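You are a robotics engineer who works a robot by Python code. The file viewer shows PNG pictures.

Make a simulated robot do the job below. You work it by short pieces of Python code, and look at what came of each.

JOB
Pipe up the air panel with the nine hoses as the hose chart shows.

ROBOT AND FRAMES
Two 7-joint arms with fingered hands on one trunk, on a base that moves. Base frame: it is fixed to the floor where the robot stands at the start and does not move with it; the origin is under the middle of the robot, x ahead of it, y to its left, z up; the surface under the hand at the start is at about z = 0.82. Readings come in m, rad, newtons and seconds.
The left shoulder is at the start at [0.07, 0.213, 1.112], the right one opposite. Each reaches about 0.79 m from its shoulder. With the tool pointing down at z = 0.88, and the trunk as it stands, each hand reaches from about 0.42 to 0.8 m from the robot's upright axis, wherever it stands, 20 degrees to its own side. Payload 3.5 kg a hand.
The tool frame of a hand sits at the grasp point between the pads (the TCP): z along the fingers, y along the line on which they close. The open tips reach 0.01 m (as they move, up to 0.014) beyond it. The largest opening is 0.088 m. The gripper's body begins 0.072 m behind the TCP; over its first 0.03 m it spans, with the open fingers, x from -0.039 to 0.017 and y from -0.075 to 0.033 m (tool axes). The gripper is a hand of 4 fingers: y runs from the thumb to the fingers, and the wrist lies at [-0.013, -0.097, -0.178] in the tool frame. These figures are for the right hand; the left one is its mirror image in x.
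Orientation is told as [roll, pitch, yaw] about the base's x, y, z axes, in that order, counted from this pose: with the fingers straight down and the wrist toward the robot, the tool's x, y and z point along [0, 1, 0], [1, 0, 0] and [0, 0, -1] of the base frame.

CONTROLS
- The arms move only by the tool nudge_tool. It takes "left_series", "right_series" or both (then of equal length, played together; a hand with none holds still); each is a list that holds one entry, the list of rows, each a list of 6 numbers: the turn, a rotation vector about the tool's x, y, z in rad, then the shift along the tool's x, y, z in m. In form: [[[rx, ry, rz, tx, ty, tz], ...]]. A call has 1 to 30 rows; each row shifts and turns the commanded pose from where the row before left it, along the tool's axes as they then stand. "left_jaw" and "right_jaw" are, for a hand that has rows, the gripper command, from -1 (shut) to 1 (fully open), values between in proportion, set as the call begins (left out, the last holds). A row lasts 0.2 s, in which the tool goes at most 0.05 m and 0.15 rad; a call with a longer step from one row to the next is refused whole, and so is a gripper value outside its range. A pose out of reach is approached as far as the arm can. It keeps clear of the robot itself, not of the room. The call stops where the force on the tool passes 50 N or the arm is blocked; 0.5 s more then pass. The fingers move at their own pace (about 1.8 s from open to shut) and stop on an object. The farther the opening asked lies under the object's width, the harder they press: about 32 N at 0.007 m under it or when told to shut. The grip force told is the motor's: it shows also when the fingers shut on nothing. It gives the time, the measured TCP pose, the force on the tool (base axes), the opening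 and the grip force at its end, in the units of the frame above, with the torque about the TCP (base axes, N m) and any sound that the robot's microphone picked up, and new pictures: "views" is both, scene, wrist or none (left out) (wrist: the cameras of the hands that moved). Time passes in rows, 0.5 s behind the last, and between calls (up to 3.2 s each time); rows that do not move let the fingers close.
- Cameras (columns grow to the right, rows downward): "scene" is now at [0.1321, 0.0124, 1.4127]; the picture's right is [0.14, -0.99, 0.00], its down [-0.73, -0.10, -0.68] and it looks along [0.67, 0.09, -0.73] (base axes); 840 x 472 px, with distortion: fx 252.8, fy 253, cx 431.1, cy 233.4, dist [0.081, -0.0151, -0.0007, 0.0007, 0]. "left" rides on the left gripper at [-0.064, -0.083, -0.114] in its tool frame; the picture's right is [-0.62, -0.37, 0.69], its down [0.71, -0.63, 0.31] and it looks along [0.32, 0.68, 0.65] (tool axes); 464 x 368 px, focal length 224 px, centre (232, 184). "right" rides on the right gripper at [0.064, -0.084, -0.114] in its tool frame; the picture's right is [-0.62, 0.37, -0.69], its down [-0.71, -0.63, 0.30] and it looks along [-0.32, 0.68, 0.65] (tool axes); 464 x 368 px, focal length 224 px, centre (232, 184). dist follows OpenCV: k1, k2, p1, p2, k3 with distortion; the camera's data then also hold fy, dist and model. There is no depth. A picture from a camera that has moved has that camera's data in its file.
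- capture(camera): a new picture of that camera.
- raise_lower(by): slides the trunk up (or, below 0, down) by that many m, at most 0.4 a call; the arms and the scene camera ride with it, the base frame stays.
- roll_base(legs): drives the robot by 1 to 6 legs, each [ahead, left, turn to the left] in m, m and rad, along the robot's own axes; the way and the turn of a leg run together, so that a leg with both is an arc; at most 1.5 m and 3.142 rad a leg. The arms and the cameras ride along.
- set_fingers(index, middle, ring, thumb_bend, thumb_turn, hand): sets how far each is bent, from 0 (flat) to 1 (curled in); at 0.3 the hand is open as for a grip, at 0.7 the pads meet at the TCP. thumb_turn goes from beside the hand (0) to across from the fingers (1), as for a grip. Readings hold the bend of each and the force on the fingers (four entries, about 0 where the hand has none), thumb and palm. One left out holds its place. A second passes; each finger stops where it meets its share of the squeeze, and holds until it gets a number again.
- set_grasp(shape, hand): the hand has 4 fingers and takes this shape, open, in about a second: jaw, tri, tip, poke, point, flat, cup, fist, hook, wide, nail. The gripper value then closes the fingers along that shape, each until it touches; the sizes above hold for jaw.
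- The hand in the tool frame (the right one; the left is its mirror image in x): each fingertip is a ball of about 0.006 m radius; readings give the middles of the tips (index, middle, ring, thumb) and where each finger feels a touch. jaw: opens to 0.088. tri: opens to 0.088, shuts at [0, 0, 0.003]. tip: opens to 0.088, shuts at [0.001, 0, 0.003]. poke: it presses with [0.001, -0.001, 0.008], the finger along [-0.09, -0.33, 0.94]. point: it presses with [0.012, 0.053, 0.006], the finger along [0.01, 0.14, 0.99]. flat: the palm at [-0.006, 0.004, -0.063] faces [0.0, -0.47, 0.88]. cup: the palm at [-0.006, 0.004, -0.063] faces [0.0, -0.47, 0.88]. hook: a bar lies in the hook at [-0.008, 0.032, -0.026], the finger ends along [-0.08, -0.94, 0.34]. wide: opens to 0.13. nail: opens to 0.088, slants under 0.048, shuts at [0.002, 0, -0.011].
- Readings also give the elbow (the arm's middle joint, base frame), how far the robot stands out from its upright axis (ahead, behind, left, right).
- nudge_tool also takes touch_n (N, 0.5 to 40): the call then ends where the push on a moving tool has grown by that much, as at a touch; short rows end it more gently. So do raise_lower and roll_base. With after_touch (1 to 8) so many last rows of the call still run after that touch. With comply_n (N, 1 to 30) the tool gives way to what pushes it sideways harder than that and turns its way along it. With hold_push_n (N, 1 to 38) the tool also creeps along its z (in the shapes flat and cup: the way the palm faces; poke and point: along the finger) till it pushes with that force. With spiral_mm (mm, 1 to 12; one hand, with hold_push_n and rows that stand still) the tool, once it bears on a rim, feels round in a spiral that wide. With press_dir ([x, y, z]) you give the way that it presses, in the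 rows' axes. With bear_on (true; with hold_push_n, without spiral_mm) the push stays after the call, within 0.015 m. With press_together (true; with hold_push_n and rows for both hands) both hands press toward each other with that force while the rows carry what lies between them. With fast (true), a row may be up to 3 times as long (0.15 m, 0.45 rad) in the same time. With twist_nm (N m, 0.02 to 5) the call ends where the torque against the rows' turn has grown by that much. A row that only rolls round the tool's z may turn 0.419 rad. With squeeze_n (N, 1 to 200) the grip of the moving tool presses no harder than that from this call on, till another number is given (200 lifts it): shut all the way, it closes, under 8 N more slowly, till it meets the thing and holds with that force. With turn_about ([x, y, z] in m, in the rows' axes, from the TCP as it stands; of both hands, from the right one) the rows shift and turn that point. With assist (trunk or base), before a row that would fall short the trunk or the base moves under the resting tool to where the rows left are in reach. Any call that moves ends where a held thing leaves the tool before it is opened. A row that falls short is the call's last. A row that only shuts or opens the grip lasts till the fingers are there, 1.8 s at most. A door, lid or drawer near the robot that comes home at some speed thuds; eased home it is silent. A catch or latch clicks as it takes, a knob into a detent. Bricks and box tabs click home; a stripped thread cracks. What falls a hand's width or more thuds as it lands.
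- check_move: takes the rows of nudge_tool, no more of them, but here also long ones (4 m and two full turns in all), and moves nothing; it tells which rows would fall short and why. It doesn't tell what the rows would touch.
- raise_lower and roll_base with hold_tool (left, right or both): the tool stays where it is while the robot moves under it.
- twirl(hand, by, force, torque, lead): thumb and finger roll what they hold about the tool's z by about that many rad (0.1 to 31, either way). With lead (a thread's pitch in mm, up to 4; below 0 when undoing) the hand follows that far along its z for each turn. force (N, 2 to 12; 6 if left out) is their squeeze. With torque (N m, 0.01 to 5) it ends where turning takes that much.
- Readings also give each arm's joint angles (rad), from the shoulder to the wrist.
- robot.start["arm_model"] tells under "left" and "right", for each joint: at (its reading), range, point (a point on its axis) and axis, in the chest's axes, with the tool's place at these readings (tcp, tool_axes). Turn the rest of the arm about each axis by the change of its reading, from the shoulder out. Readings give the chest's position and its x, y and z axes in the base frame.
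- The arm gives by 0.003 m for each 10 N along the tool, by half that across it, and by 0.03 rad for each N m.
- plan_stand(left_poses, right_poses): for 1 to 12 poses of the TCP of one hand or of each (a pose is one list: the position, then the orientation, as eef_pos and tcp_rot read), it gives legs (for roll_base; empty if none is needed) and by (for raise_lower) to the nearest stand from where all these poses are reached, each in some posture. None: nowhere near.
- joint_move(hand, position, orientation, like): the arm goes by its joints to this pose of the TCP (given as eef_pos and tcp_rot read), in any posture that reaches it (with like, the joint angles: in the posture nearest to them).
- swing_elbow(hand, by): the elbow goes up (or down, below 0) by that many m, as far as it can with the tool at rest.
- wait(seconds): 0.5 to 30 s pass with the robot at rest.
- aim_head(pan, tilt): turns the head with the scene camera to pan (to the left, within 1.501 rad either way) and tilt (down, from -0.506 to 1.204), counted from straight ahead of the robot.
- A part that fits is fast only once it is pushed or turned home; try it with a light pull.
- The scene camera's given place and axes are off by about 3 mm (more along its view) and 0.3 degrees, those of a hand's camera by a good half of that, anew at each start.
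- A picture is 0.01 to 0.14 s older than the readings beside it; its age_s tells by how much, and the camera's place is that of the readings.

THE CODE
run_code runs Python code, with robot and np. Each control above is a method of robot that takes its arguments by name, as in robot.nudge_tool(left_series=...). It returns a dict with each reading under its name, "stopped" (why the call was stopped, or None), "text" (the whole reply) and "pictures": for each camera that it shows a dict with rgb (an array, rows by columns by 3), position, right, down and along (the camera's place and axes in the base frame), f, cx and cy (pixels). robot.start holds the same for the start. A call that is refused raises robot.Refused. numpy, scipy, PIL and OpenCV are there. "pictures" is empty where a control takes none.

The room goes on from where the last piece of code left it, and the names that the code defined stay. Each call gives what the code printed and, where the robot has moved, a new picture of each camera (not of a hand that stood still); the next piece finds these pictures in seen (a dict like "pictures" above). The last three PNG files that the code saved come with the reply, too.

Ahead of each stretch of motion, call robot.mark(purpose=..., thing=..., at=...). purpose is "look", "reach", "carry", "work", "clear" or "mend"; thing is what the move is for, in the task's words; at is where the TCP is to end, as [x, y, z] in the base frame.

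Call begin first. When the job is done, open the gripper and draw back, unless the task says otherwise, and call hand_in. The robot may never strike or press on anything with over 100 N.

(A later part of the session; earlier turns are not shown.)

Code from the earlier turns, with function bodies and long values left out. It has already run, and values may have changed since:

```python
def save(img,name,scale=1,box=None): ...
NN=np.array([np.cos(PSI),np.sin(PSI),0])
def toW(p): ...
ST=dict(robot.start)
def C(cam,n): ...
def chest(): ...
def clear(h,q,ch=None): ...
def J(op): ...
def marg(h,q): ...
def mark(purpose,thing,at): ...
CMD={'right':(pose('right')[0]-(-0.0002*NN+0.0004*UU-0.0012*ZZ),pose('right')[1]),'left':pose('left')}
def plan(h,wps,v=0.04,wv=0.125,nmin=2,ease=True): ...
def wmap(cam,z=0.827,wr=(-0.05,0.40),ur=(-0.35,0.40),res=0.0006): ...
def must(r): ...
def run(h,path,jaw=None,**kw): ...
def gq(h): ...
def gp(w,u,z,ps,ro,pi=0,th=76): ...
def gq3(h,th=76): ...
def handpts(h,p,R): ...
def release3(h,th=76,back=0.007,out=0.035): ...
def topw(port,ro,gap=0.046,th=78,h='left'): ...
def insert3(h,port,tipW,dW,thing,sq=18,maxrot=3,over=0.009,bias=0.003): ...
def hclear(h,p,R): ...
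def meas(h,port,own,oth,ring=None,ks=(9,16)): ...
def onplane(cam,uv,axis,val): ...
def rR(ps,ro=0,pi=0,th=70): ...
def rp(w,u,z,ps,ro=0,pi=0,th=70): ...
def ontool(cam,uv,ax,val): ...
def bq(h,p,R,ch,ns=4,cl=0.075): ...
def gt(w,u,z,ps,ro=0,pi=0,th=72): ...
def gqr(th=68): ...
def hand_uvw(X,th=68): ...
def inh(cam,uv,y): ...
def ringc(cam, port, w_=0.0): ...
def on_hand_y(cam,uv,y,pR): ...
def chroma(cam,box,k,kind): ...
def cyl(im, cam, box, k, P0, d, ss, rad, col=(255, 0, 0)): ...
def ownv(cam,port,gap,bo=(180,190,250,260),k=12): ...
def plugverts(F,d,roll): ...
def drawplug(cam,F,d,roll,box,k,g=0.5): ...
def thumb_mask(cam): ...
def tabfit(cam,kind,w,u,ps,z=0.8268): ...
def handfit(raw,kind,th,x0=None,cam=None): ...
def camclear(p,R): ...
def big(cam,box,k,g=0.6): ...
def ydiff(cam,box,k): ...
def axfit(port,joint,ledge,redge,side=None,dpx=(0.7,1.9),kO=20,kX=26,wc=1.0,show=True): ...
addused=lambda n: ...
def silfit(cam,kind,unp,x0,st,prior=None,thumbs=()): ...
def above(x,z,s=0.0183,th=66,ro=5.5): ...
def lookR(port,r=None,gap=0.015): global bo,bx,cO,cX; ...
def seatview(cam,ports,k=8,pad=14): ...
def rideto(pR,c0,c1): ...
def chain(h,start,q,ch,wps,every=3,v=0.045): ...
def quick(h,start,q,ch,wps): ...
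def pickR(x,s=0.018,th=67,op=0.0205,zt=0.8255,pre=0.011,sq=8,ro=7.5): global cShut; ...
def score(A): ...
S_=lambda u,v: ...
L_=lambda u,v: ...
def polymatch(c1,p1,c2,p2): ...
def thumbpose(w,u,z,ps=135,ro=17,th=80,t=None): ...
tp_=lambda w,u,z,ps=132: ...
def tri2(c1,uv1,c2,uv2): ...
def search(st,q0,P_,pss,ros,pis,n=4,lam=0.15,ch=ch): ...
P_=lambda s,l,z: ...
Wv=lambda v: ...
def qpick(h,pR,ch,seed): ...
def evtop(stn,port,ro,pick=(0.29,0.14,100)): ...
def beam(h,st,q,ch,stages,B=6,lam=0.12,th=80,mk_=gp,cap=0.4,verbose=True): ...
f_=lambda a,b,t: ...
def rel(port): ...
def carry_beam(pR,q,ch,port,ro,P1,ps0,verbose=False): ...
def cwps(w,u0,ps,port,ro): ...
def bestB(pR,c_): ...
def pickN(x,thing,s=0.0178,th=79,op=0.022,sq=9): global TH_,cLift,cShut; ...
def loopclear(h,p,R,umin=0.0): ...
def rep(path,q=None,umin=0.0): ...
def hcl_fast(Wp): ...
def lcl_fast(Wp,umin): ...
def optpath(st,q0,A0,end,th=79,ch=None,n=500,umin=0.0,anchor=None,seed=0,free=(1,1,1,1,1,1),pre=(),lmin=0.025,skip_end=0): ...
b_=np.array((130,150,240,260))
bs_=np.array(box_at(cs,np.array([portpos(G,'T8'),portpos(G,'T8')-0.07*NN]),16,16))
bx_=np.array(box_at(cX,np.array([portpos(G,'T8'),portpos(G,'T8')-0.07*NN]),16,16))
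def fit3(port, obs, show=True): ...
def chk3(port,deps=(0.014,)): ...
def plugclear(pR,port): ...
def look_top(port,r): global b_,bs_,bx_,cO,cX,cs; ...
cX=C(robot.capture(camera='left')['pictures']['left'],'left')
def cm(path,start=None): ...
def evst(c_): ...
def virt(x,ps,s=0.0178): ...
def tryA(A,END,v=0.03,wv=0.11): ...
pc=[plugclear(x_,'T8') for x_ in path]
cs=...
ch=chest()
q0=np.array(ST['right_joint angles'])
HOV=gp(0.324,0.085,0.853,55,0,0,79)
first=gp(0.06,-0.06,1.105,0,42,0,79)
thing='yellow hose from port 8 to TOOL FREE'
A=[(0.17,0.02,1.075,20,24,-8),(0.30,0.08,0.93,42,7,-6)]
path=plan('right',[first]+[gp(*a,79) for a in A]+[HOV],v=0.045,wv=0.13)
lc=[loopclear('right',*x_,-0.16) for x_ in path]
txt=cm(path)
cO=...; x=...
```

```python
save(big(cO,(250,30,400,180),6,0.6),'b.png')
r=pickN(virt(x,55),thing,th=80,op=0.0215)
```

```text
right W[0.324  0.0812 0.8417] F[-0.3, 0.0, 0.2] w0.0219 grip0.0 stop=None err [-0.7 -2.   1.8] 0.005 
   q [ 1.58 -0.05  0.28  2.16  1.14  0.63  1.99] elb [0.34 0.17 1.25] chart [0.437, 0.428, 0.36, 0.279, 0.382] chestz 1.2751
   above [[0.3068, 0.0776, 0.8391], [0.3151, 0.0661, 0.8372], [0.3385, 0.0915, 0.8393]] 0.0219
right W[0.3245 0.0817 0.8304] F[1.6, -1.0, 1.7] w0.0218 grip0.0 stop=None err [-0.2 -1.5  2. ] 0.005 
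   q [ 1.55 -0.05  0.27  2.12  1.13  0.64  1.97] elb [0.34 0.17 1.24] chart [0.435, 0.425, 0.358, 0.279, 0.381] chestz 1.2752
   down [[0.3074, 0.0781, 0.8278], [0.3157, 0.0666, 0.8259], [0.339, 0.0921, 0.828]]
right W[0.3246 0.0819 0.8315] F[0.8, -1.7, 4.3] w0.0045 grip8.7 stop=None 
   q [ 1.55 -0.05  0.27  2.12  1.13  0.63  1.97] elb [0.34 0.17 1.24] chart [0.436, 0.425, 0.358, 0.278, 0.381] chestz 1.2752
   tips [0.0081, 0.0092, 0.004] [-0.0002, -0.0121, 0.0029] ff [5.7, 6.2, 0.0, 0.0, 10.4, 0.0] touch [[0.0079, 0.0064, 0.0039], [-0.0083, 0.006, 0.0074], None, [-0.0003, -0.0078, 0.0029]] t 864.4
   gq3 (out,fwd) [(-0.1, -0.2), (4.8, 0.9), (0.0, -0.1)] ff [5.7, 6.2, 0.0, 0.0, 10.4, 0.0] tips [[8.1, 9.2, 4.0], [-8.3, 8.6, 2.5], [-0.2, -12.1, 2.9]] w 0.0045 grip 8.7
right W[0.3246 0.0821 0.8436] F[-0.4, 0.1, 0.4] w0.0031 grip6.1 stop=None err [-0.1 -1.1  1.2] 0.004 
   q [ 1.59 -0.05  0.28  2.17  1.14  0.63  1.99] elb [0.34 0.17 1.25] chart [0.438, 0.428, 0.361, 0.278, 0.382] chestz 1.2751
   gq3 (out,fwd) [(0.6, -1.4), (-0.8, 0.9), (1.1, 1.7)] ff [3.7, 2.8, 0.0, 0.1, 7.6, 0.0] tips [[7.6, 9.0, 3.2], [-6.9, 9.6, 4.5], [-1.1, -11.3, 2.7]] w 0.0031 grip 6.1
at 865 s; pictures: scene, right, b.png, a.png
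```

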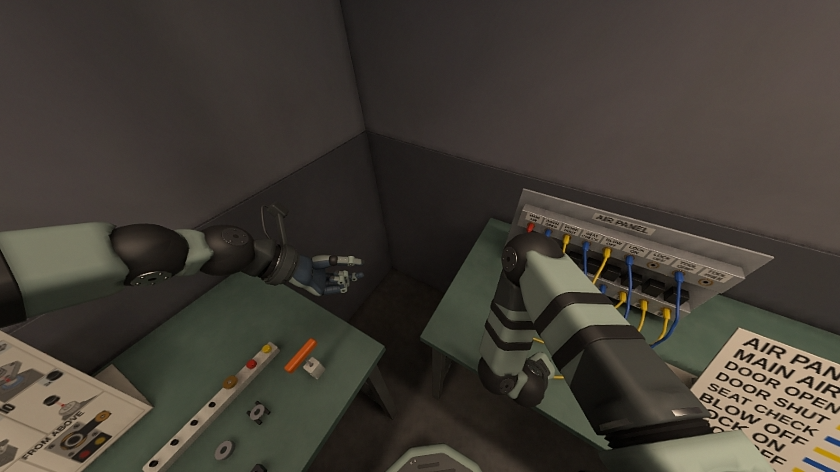

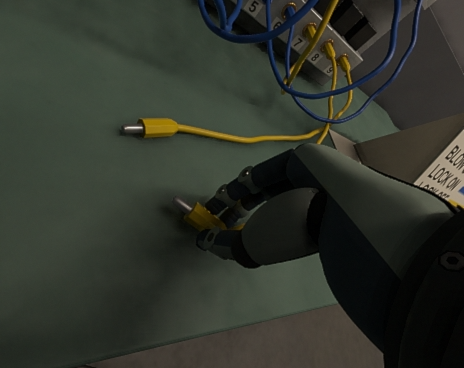

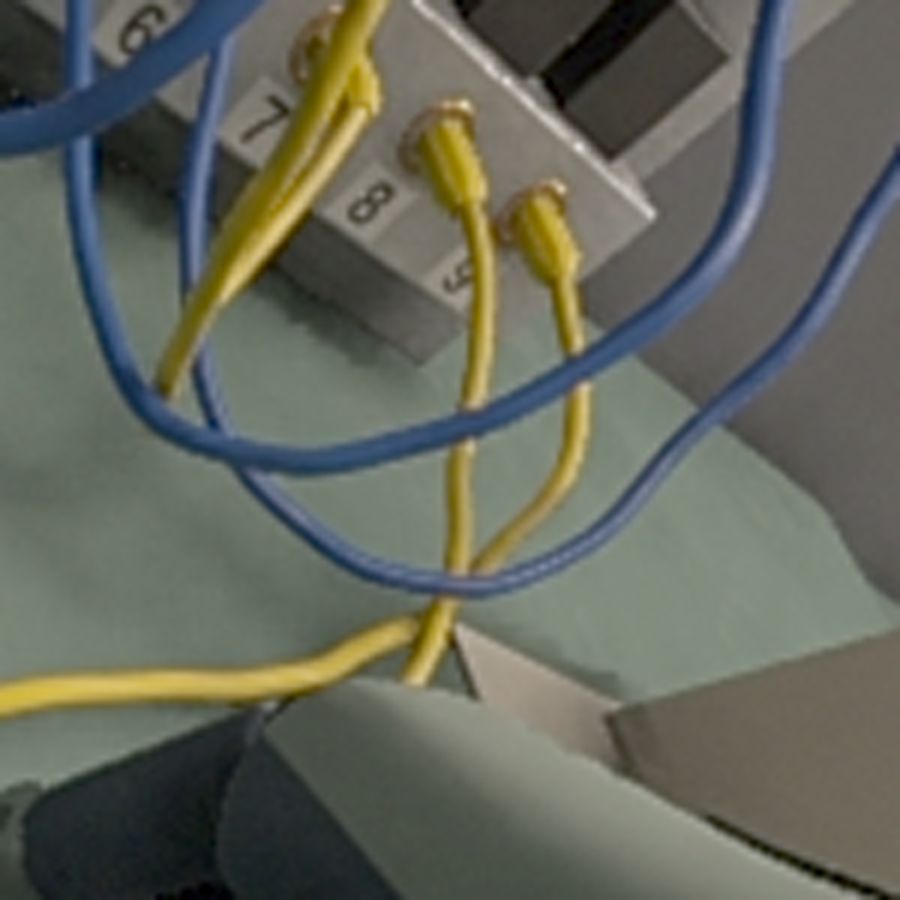

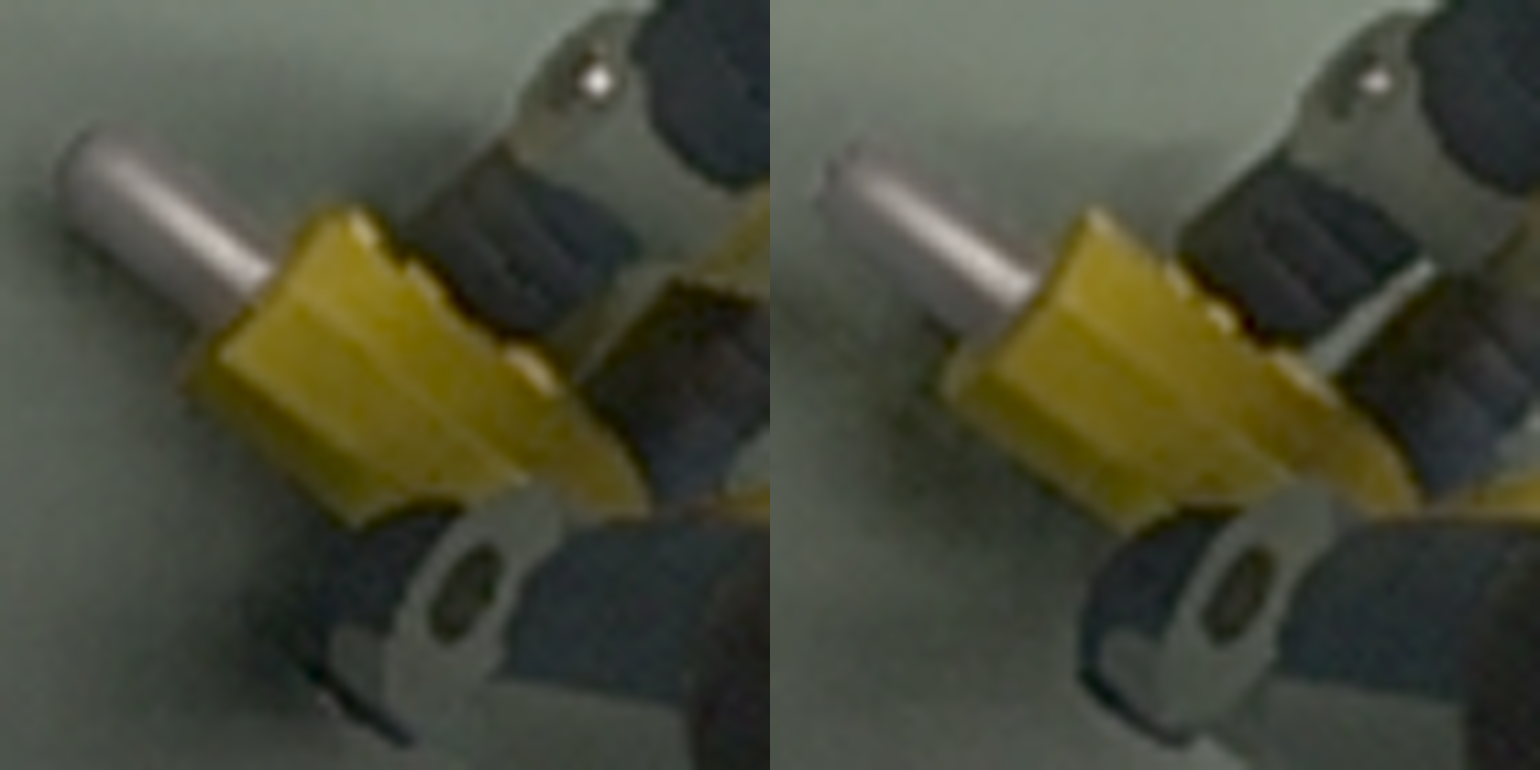

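```python
print(r['text'][:1800])
q0=np.array(ST['right_joint angles']);RO=42
END=[gp(0.052,-0.165,1.065,-5,RO,0,79),topw('T9',RO,0.049,79,'right')]
A=optpath(CMD['right'],q0,[(0.305,0.05,0.90,55,8,0),(0.22,-0.01,1.03,25,28,0),(0.09,-0.07,1.085,-5,38,0)],END,umin=-0.16,anchor=np.array([0.03,-0.15,0.8884]),skip_end=2,n=400,free=(0.7,0.7,0.7,0.6,1,0.5),lmin=0.02)
path=plan('right',[gp(*a,79) for a in A]+END,v=0.03,wv=0.11);res=rep(path,umin=-0.16)
print([round(float(lcl_fast(toW(handpts('right',*x_)),-0.16)),3) for x_ in path]);print([plugclear(x_,'T8') for x_ in path[-10:]]);print([hclear('right',*x_)[0] for x_ in path]);print(cm(path))
```

```text
time: 865.3
left_eef_pos: [0.3761, 0.8188, 1.1672]
left_tcp_rot: [-0.304, 1.366, 1.934]
left_contact_force: [0.3, 1.0, 0.2]
left_wrist_torque: [-0.02, -0.03, -0.03]
left_width: 0.0285
left_grip_force: 0.1
left_shape: tip
left_bend: [0.56, 0.93, 0.95, 0.56, 1.0]
left_finger forces: [0.1, 0.0, 0.1, 0.0, 0.1, 0.1]
left_fingertips: [[0.0, 0.0196, 0.0035], [0.0077, -0.0031, -0.0407], [0.0212, -0.0061, -0.0468], [0.0003, -0.0209, 0.0022]]
left_joint angles: [2.63, 0.792, 0.379, 2.162, 0.159, -0.473, 1.548]
left_elbow: [0.0161, 0.969, 1.4508]
right_eef_pos: [0.4614, 0.4318, 0.8436]
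right_tcp_rot: [0.175, -0.003, -0.72]
right_contact_force: [-0.4, 0.1, 0.4]
right_wrist_torque: [-0.02, -0.02, 0.0]
right_width: 0.0031
right_grip_force: 6.1
right_shape: tri
right_bend: [0.65, 0.66, 1.0, 0.68, 1.0]
right_finger forces: [3.7, 2.8, 0.0, 0.1, 7.6, 0.0]
right_fingertips: [[0.0076, 0.009, 0.0032], [-0.0069, 0.0096, 0.0045], [-0.0214, -0.0052, -0.0541], [-0.0011, -0.0113, 0.0027]]
right_touch: [[0.0061, 0.0051, 0.0035], [-0.0059, 0.0053, 0.0039], -, [0.0004, -0.0078, 0.0041]]
right_joint angles: [1.587, -0.049, 0.283, 2.168, 1.143, 0.628, 1.99]
right_elbow: [0.4533, 0.5192, 1.2523]
right joints allow a turn about the tool's z of: [2.793, -0.698]
trunk travel left (down, up): [-0.838, 0.002]
robot x, y, heading: [0.0384, 0.5118, 0.51]
stands out: [0.502, 0.265, 0.494, 0.319]
chest position: [0.045, 0.5131, 1.2751]
chest axes: [[0.8741, 0.4857, -0.0026], [-0.4857, 0.8741, -0.0008], [0.0019, 0.002, 1.0]]
head pan, tilt: [-0.101, 0.799]
-0.168 (0.33, 0.047, 0.02, 0.149, 1.54, 0.52, [2.56, 1.13, -0.27, 1.08, 0.64, -0.7, 0.75])
[[0.282, 0.058, 0.877, 36.388, 15.156, -3.049], [0.208, 0.012, 1.004, 20.972, 21.647, -11.056], [0.086, -0.12, 1.075, 16.447, 25.318, -14.83]]
24 [ 2.56  1.12 -0.28  1.08  0.63 -0.7   0.76] (0.31, 0.149, 0.0) hand-chart 0.045 cam 0.172 loops 0.017
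[0.07, 0.06, 0.05, 0.041, 0.03, 0.021, 0.017, 0.02, 0.032, 0.036, 0.033, 0.031, 0.051, 0.066, 0.079, 0.098, 0.083, 0.062, 0.037, 0.021, 0.02, 0.038, 0.017, 0.023]
[0.075, 0.074, 0.074, 0.075, 0.075, 0.075, 0.077, 0.079, 0.076, 0.076]
[0.217, 0.208, 0.199, 0.19, 0.18, 0.173, 0.168, 0.162, 0.154, 0.139, 0.12, 0.101, 0.08, 0.061, 0.05, 0.047, 0.048, 0.05, 0.052, 0.051, 0.048, 0.045, 0.045, 0.047]
every row is in reach
right fingertips at the last pose, as now bent (base frame): [[0.713, 0.114, 1.022], [0.699, 0.117, 1.019], [0.671, 0.094, 1.069], [0.706, 0.131, 1.035]]
at 865 s; pictures: scene
```

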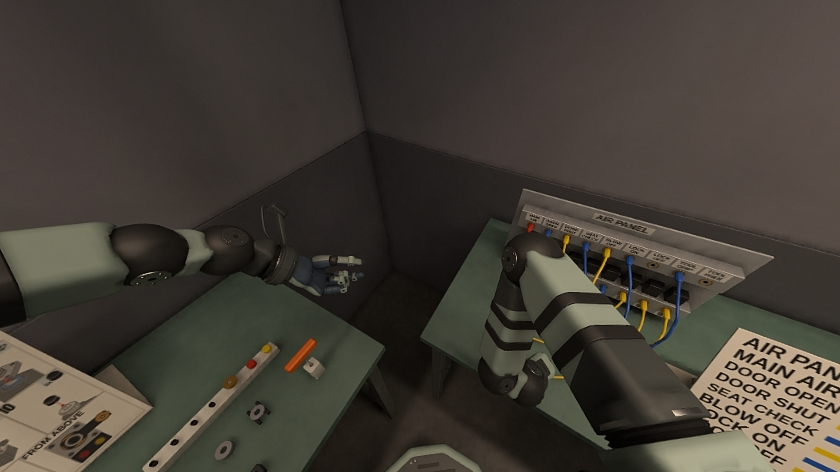

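```python
A=[(0.29,0.055,0.89,42,12,-3),(0.205,0.005,1.01,24,21,-11),(0.088,-0.115,1.075,13,27,-13)]
END=[gp(0.05,-0.178,1.052,3,37,-4,79),topw('T9',40,0.047,79,'right')]
path=plan('right',[gp(*a,79) for a in A]+END,v=0.03,wv=0.11);res=rep(path,umin=-0.16)
print([round(float(lcl_fast(toW(handpts('right',*x_)),-0.16)),3) for x_ in path]);print([plugclear(x_,'T8') for x_ in path[-10:]]);print([hclear('right',*x_) for x_ in path[-12:]]);print(cm(path))
print([np.round(toW(p+R@np.array([0.031,0,0.008])),3).tolist() for p,R in path[-9:]])
```

```text
20 [ 2.54  1.11 -0.27  1.09  0.64 -0.68  0.76] (0.26, 0.151, 0.0) hand-chart 0.045 cam 0.174 loops 0.016
[0.069, 0.06, 0.049, 0.038, 0.028, 0.031, 0.029, 0.036, 0.038, 0.036, 0.041, 0.062, 0.077, 0.092, 0.096, 0.054, 0.019, 0.04, 0.016, 0.023]
[0.107, 0.092, 0.083, 0.077, 0.074, 0.073, 0.074, 0.076, 0.075, 0.075]
[(0.135, 0.152), (0.117, 0.129), (0.1, 0.107), (0.08, 0.086), (0.063, 0.064), (0.051, 0.043), (0.045, 0.023), (0.047, 0.01), (0.057, 0.001), (0.058, -0.001), (0.051, 0.006), (0.049, 0.009)]
every row is in reach
right fingertips at the last pose, as now bent (base frame): [[0.714, 0.114, 1.022], [0.701, 0.116, 1.019], [0.673, 0.095, 1.07], [0.708, 0.131, 1.035]]
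[[0.115, -0.04, 1.048], [0.096, -0.061, 1.057], [0.078, -0.083, 1.065], [0.06, -0.106, 1.068], [0.043, -0.129, 1.067], [0.028, -0.153, 1.06], [0.019, -0.177, 1.05], [0.017, -0.194, 1.036], [0.016, -0.201, 1.029]]
at 865 s; pictures: scene
```

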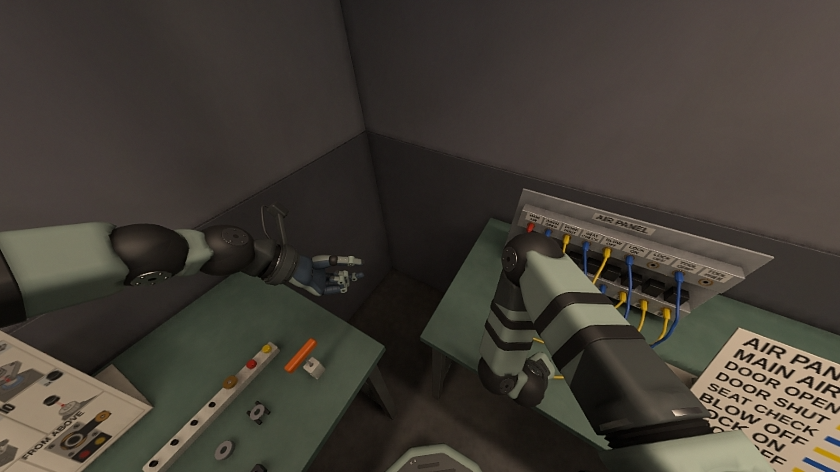

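```python
mark('carry',thing,path[-1][0])
r=run('right',path,jaw=-1,squeeze_n=9,views='both');gq3('right',80)
if not r['stopped']: look_top('T9',r)
```

```text
right W[ 0.0444 -0.2025  1.0276] F[-0.8, 0.2, -0.2] w0.0025 grip5.9 stop=None err [-3.4 -0.5 -2.3] 0.006 
   q [ 2.53  1.1  -0.26  1.08  0.64 -0.69  0.76] elb [ 0.34 -0.18  1.36] chart [0.331, 0.191, 0.15, 0.092, 0.175] chestz 1.2739
   gq3 (out,fwd) [(-0.5, 0.0), (0.1, 1.2), (0.8, 1.4)] ff [4.5, 4.7, 0.0, 0.0, 9.2, 0.0] tips [[8.0, 7.8, 4.5], [-7.3, 9.9, 3.7], [-1.1, -11.3, 2.7]] w 0.0025 grip 5.9
own port px [249. 268.]
at 870 s; pictures: scene, right, a.png, b.png, c.png
```

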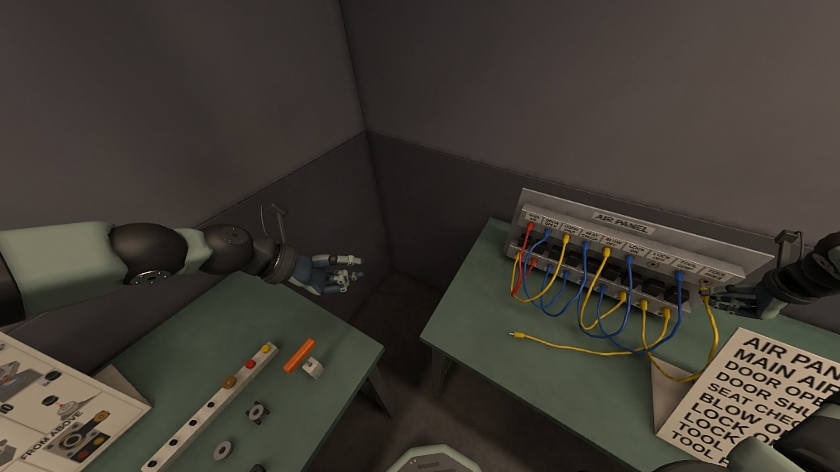

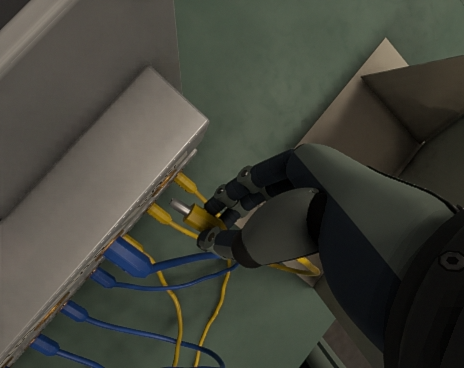

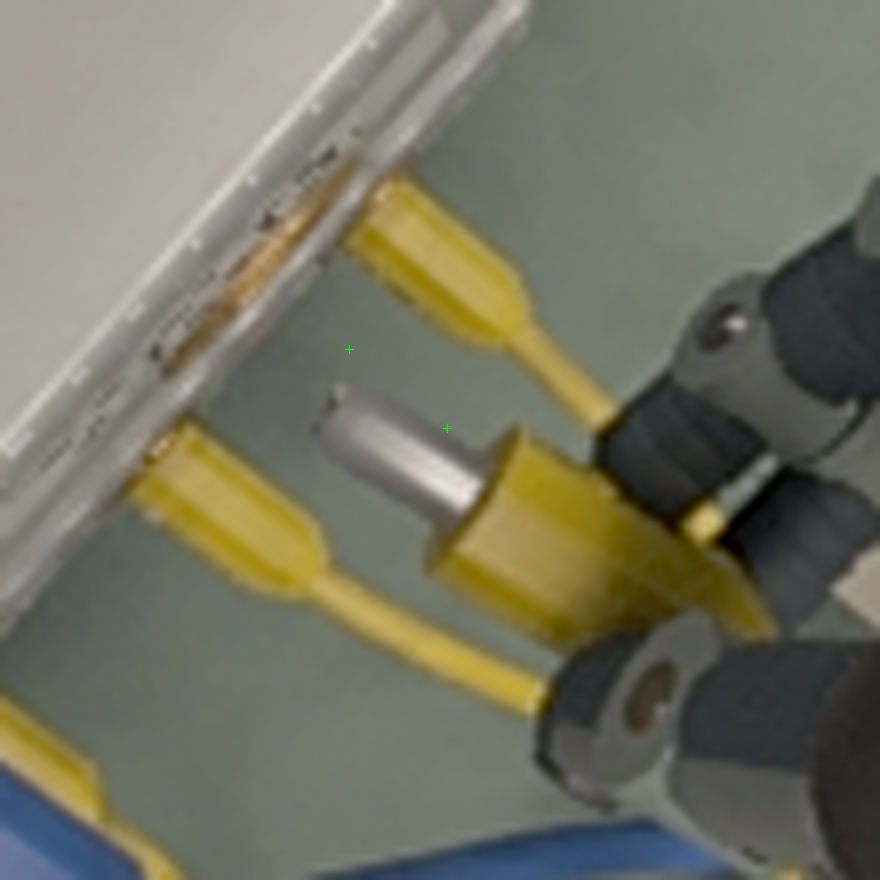

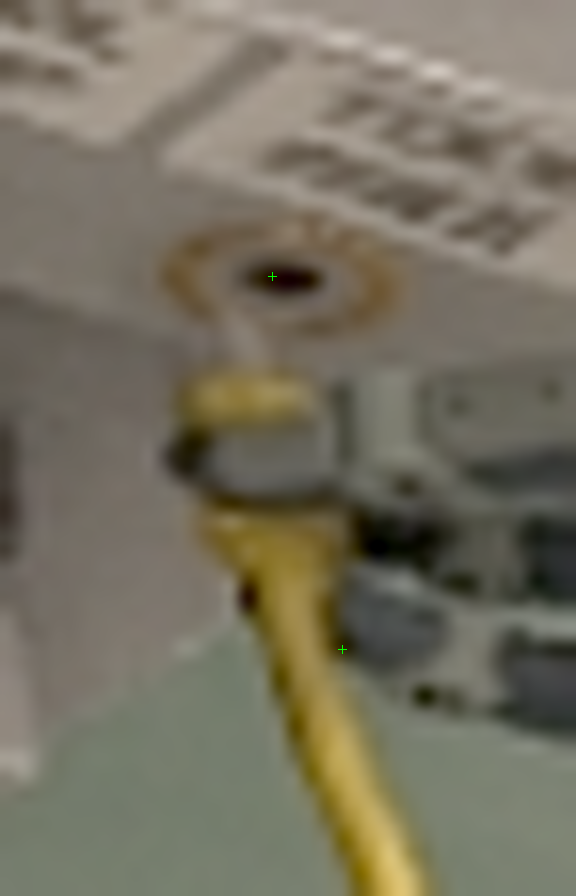

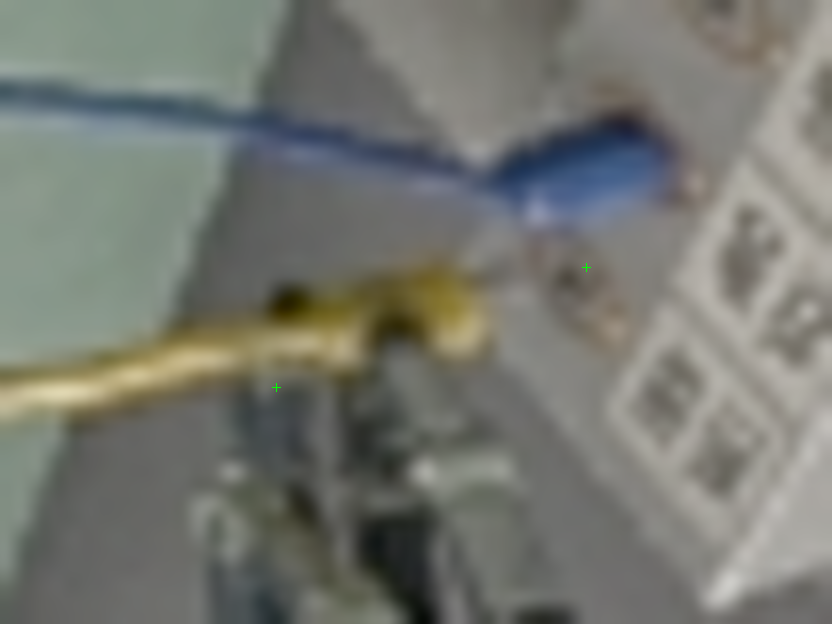

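```python
t,d=fit3('T9',[(cO,b_,8,(257,264),[(0,(332,410),0.6),(14,(476,499),0.5)]),(cs,bs_,16,(283,278),[(0,(235,325),0.8),(14,(248,400),0.6),(44.5,(287,590),0.6)]),(cX,bx_,16,(572,282),[(0,(520,280),1.0),(14,(460,306),0.7)])]);print(t,d)
```

```text
tip (gap,du,dz) mm [11.8  5.4 -1.2] +- [0.2 0.3 1.1] yaw,pitch [5.2 7. ] +- [1.4 2.9] res [-0.2 -0.2 -0.2  0.3  0.3  0.   0.6  0.7  0.1  0.   0.2  0.1 -0.6 -0.5  0.2  0.3]
tips s,r [25.4 40.8 32. ] [10.6 10.2 10.8] in hand [30.9 -5.6 11.7]
[ 0.0118 -0.1945  1.0273] [-0.9886  0.0895  0.1208]
at 870 s; pictures: a.png
```

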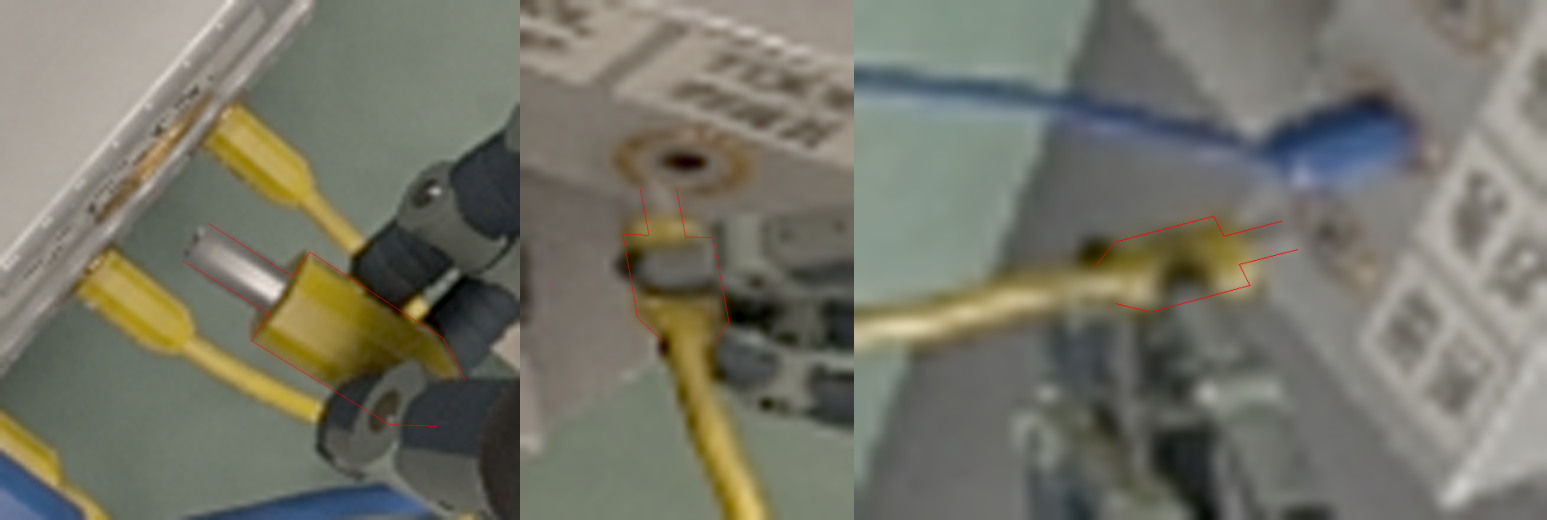

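```python
mark('carry',thing,CMD['right'][0]+0.016*NN)
hp,ok=insert3('right','T9',t,d,thing,maxrot=4);print(ok);rel('T9');chk3('T9')
```

```text
T [ 0.0309 -0.0056  0.0117] d [ 0.977 -0.137  0.163]
right W[ 0.031  -0.2067  1.0312] F[-1.4, -0.2, 0.0] w0.0025 grip6.2 stop=None err [ 1.9 -1.7  0.1] 0.007 
   q [ 2.3   1.04 -0.18  0.89  0.62 -0.87  0.87] elb [ 0.32 -0.16  1.35] chart [0.312, 0.194, 0.167, 0.11, 0.194] chestz 1.2739
   gq3 (out,fwd) [(-0.2, -0.9), (0.1, 2.0), (1.7, -0.3)] ff [4.3, 5.2, 0.1, 0.0, 9.3, 0.1] tips [[8.0, 7.8, 4.5], [-7.3, 9.9, 3.7], [-1.1, -11.3, 2.7]] w 0.0025 grip 6.2
tip now [-0.0021 -0.2014  1.0287]
right W[ 0.017  -0.2066  1.0349] F[-14.0, -0.9, 0.9] w0.0024 grip17.8 stop=None err [ 7.6 -4.2  2. ] 0.010 
   q [ 2.12  1.   -0.12  0.73  0.54 -0.99  0.94] elb [ 0.3  -0.14  1.33] chart [0.296, 0.194, 0.179, 0.126, 0.21] chestz 1.2747
   >> heard: snap
   extra: ['heard: snap']
F w,u,z [13.8245 -2.3859  0.9   ]
   gq3 (out,fwd) [(0.5, -2.0), (-0.4, 0.5), (1.0, 0.9)] ff [11.8, 14.1, 0.0, 0.0, 19.0, 0.0] tips [[9.6, 7.8, 4.1], [-7.6, 10.5, 4.8], [-3.3, -9.8, 2.3]] w 0.0024 grip 17.8
tip now [-0.0161 -0.2017  1.0321]
True
   tips rel. axis (w,y,up) I,M,T [[7.7, 9.9, 7.1], [24.6, 10.7, 3.0], [18.7, -9.0, 6.3]] F [13.8 -2.4  0.9] ff [11.8, 14.1, 0.0, 0.0, 19.0, 0.0] T [-0.03, 0.14, -0.12]
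at 875 s; pictures: scene, right, a.png
```

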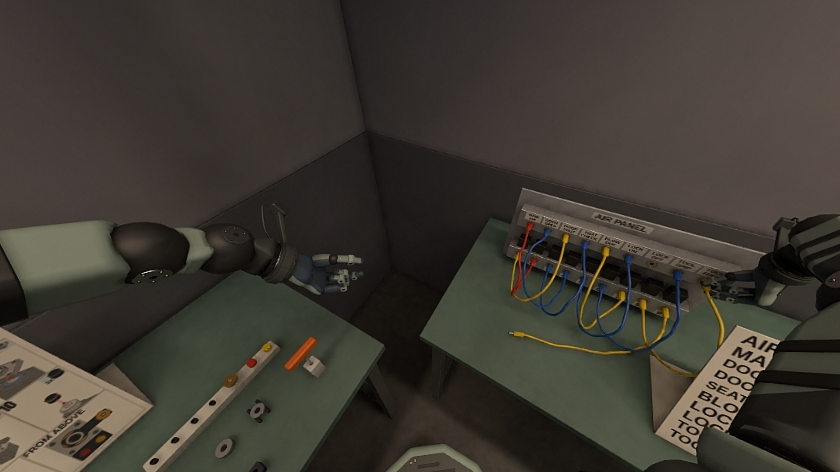

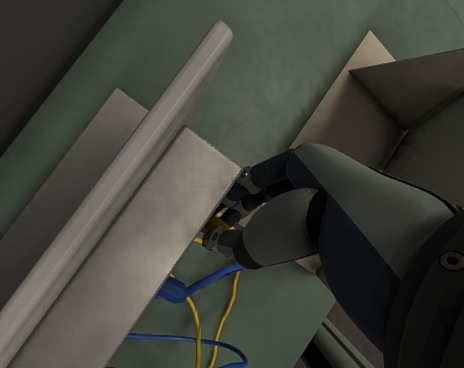

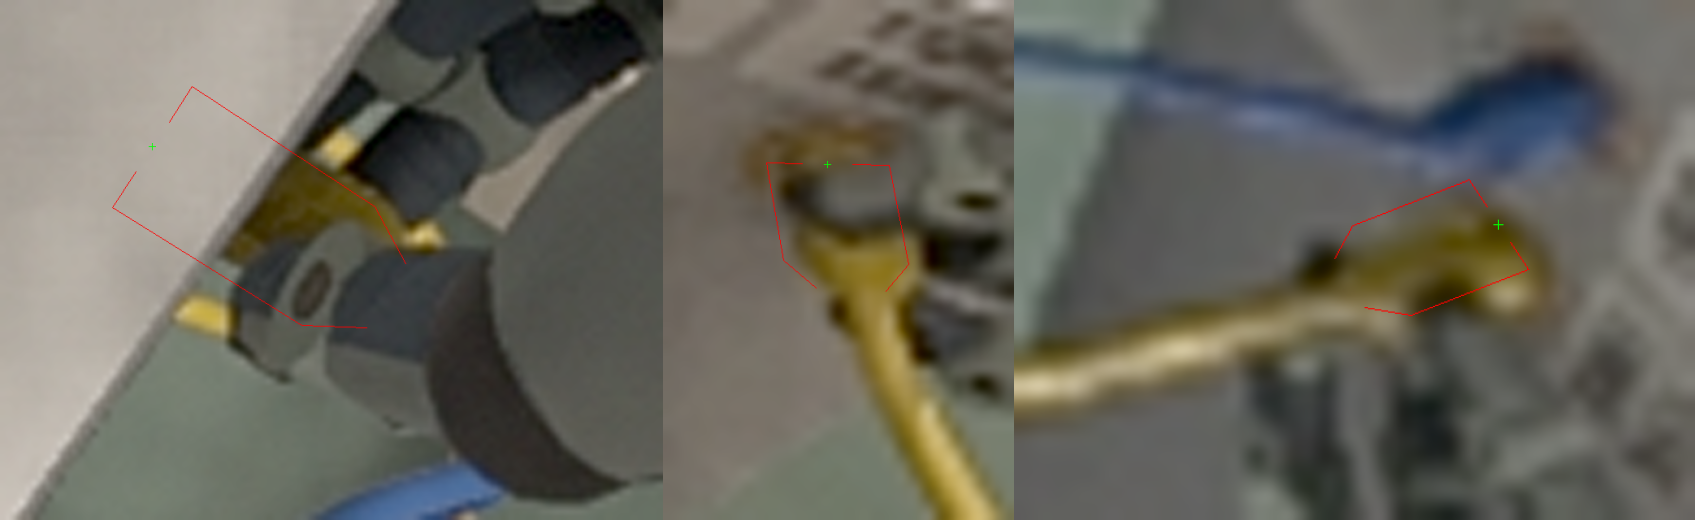

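```python
path=release3('right',72,back=0.009,out=0.033);path=path[:2]+[path[1]]+path[2:]
hc=[hclear('right',*x_)[0] for x_ in path];print([np.round(toW(p),4).tolist() for p,R in path],hc)
if min(hc)>0.045:
    mark('clear',thing,path[-1][0])
    r=run('right',path,jaw=J(0.024));addused('T9');chk3('T9')
    cs=C(robot.capture(camera='scene')['pictures']['scene'],'scene');save(wmap(cs),'b.png');save(big(cs,(470,190,770,400),5,0.8),'c.png')
```

```text
[[0.02, -0.2066, 1.0349], [0.022, -0.2066, 1.0349], [0.022, -0.2066, 1.0349], [0.0237, -0.2085, 1.0372], [0.0253, -0.2163, 1.0462], [0.0284, -0.2279, 1.0658]] [0.073, 0.071, 0.071, 0.07, 0.069, 0.072]
right W[ 0.0294 -0.2272  1.0677] F[-0.3, 0.4, 1.0] w0.0241 grip0.1 stop=None err [1.  0.7 1.9] 0.006 
   q [ 2.32  1.02 -0.25  0.78  0.63 -1.01  0.81] elb [ 0.32 -0.15  1.36] chart [0.318, 0.223, 0.201, 0.119, 0.216] chestz 1.2754
at 876 s; pictures: scene, right, left, a.png, b.png, c.png
```

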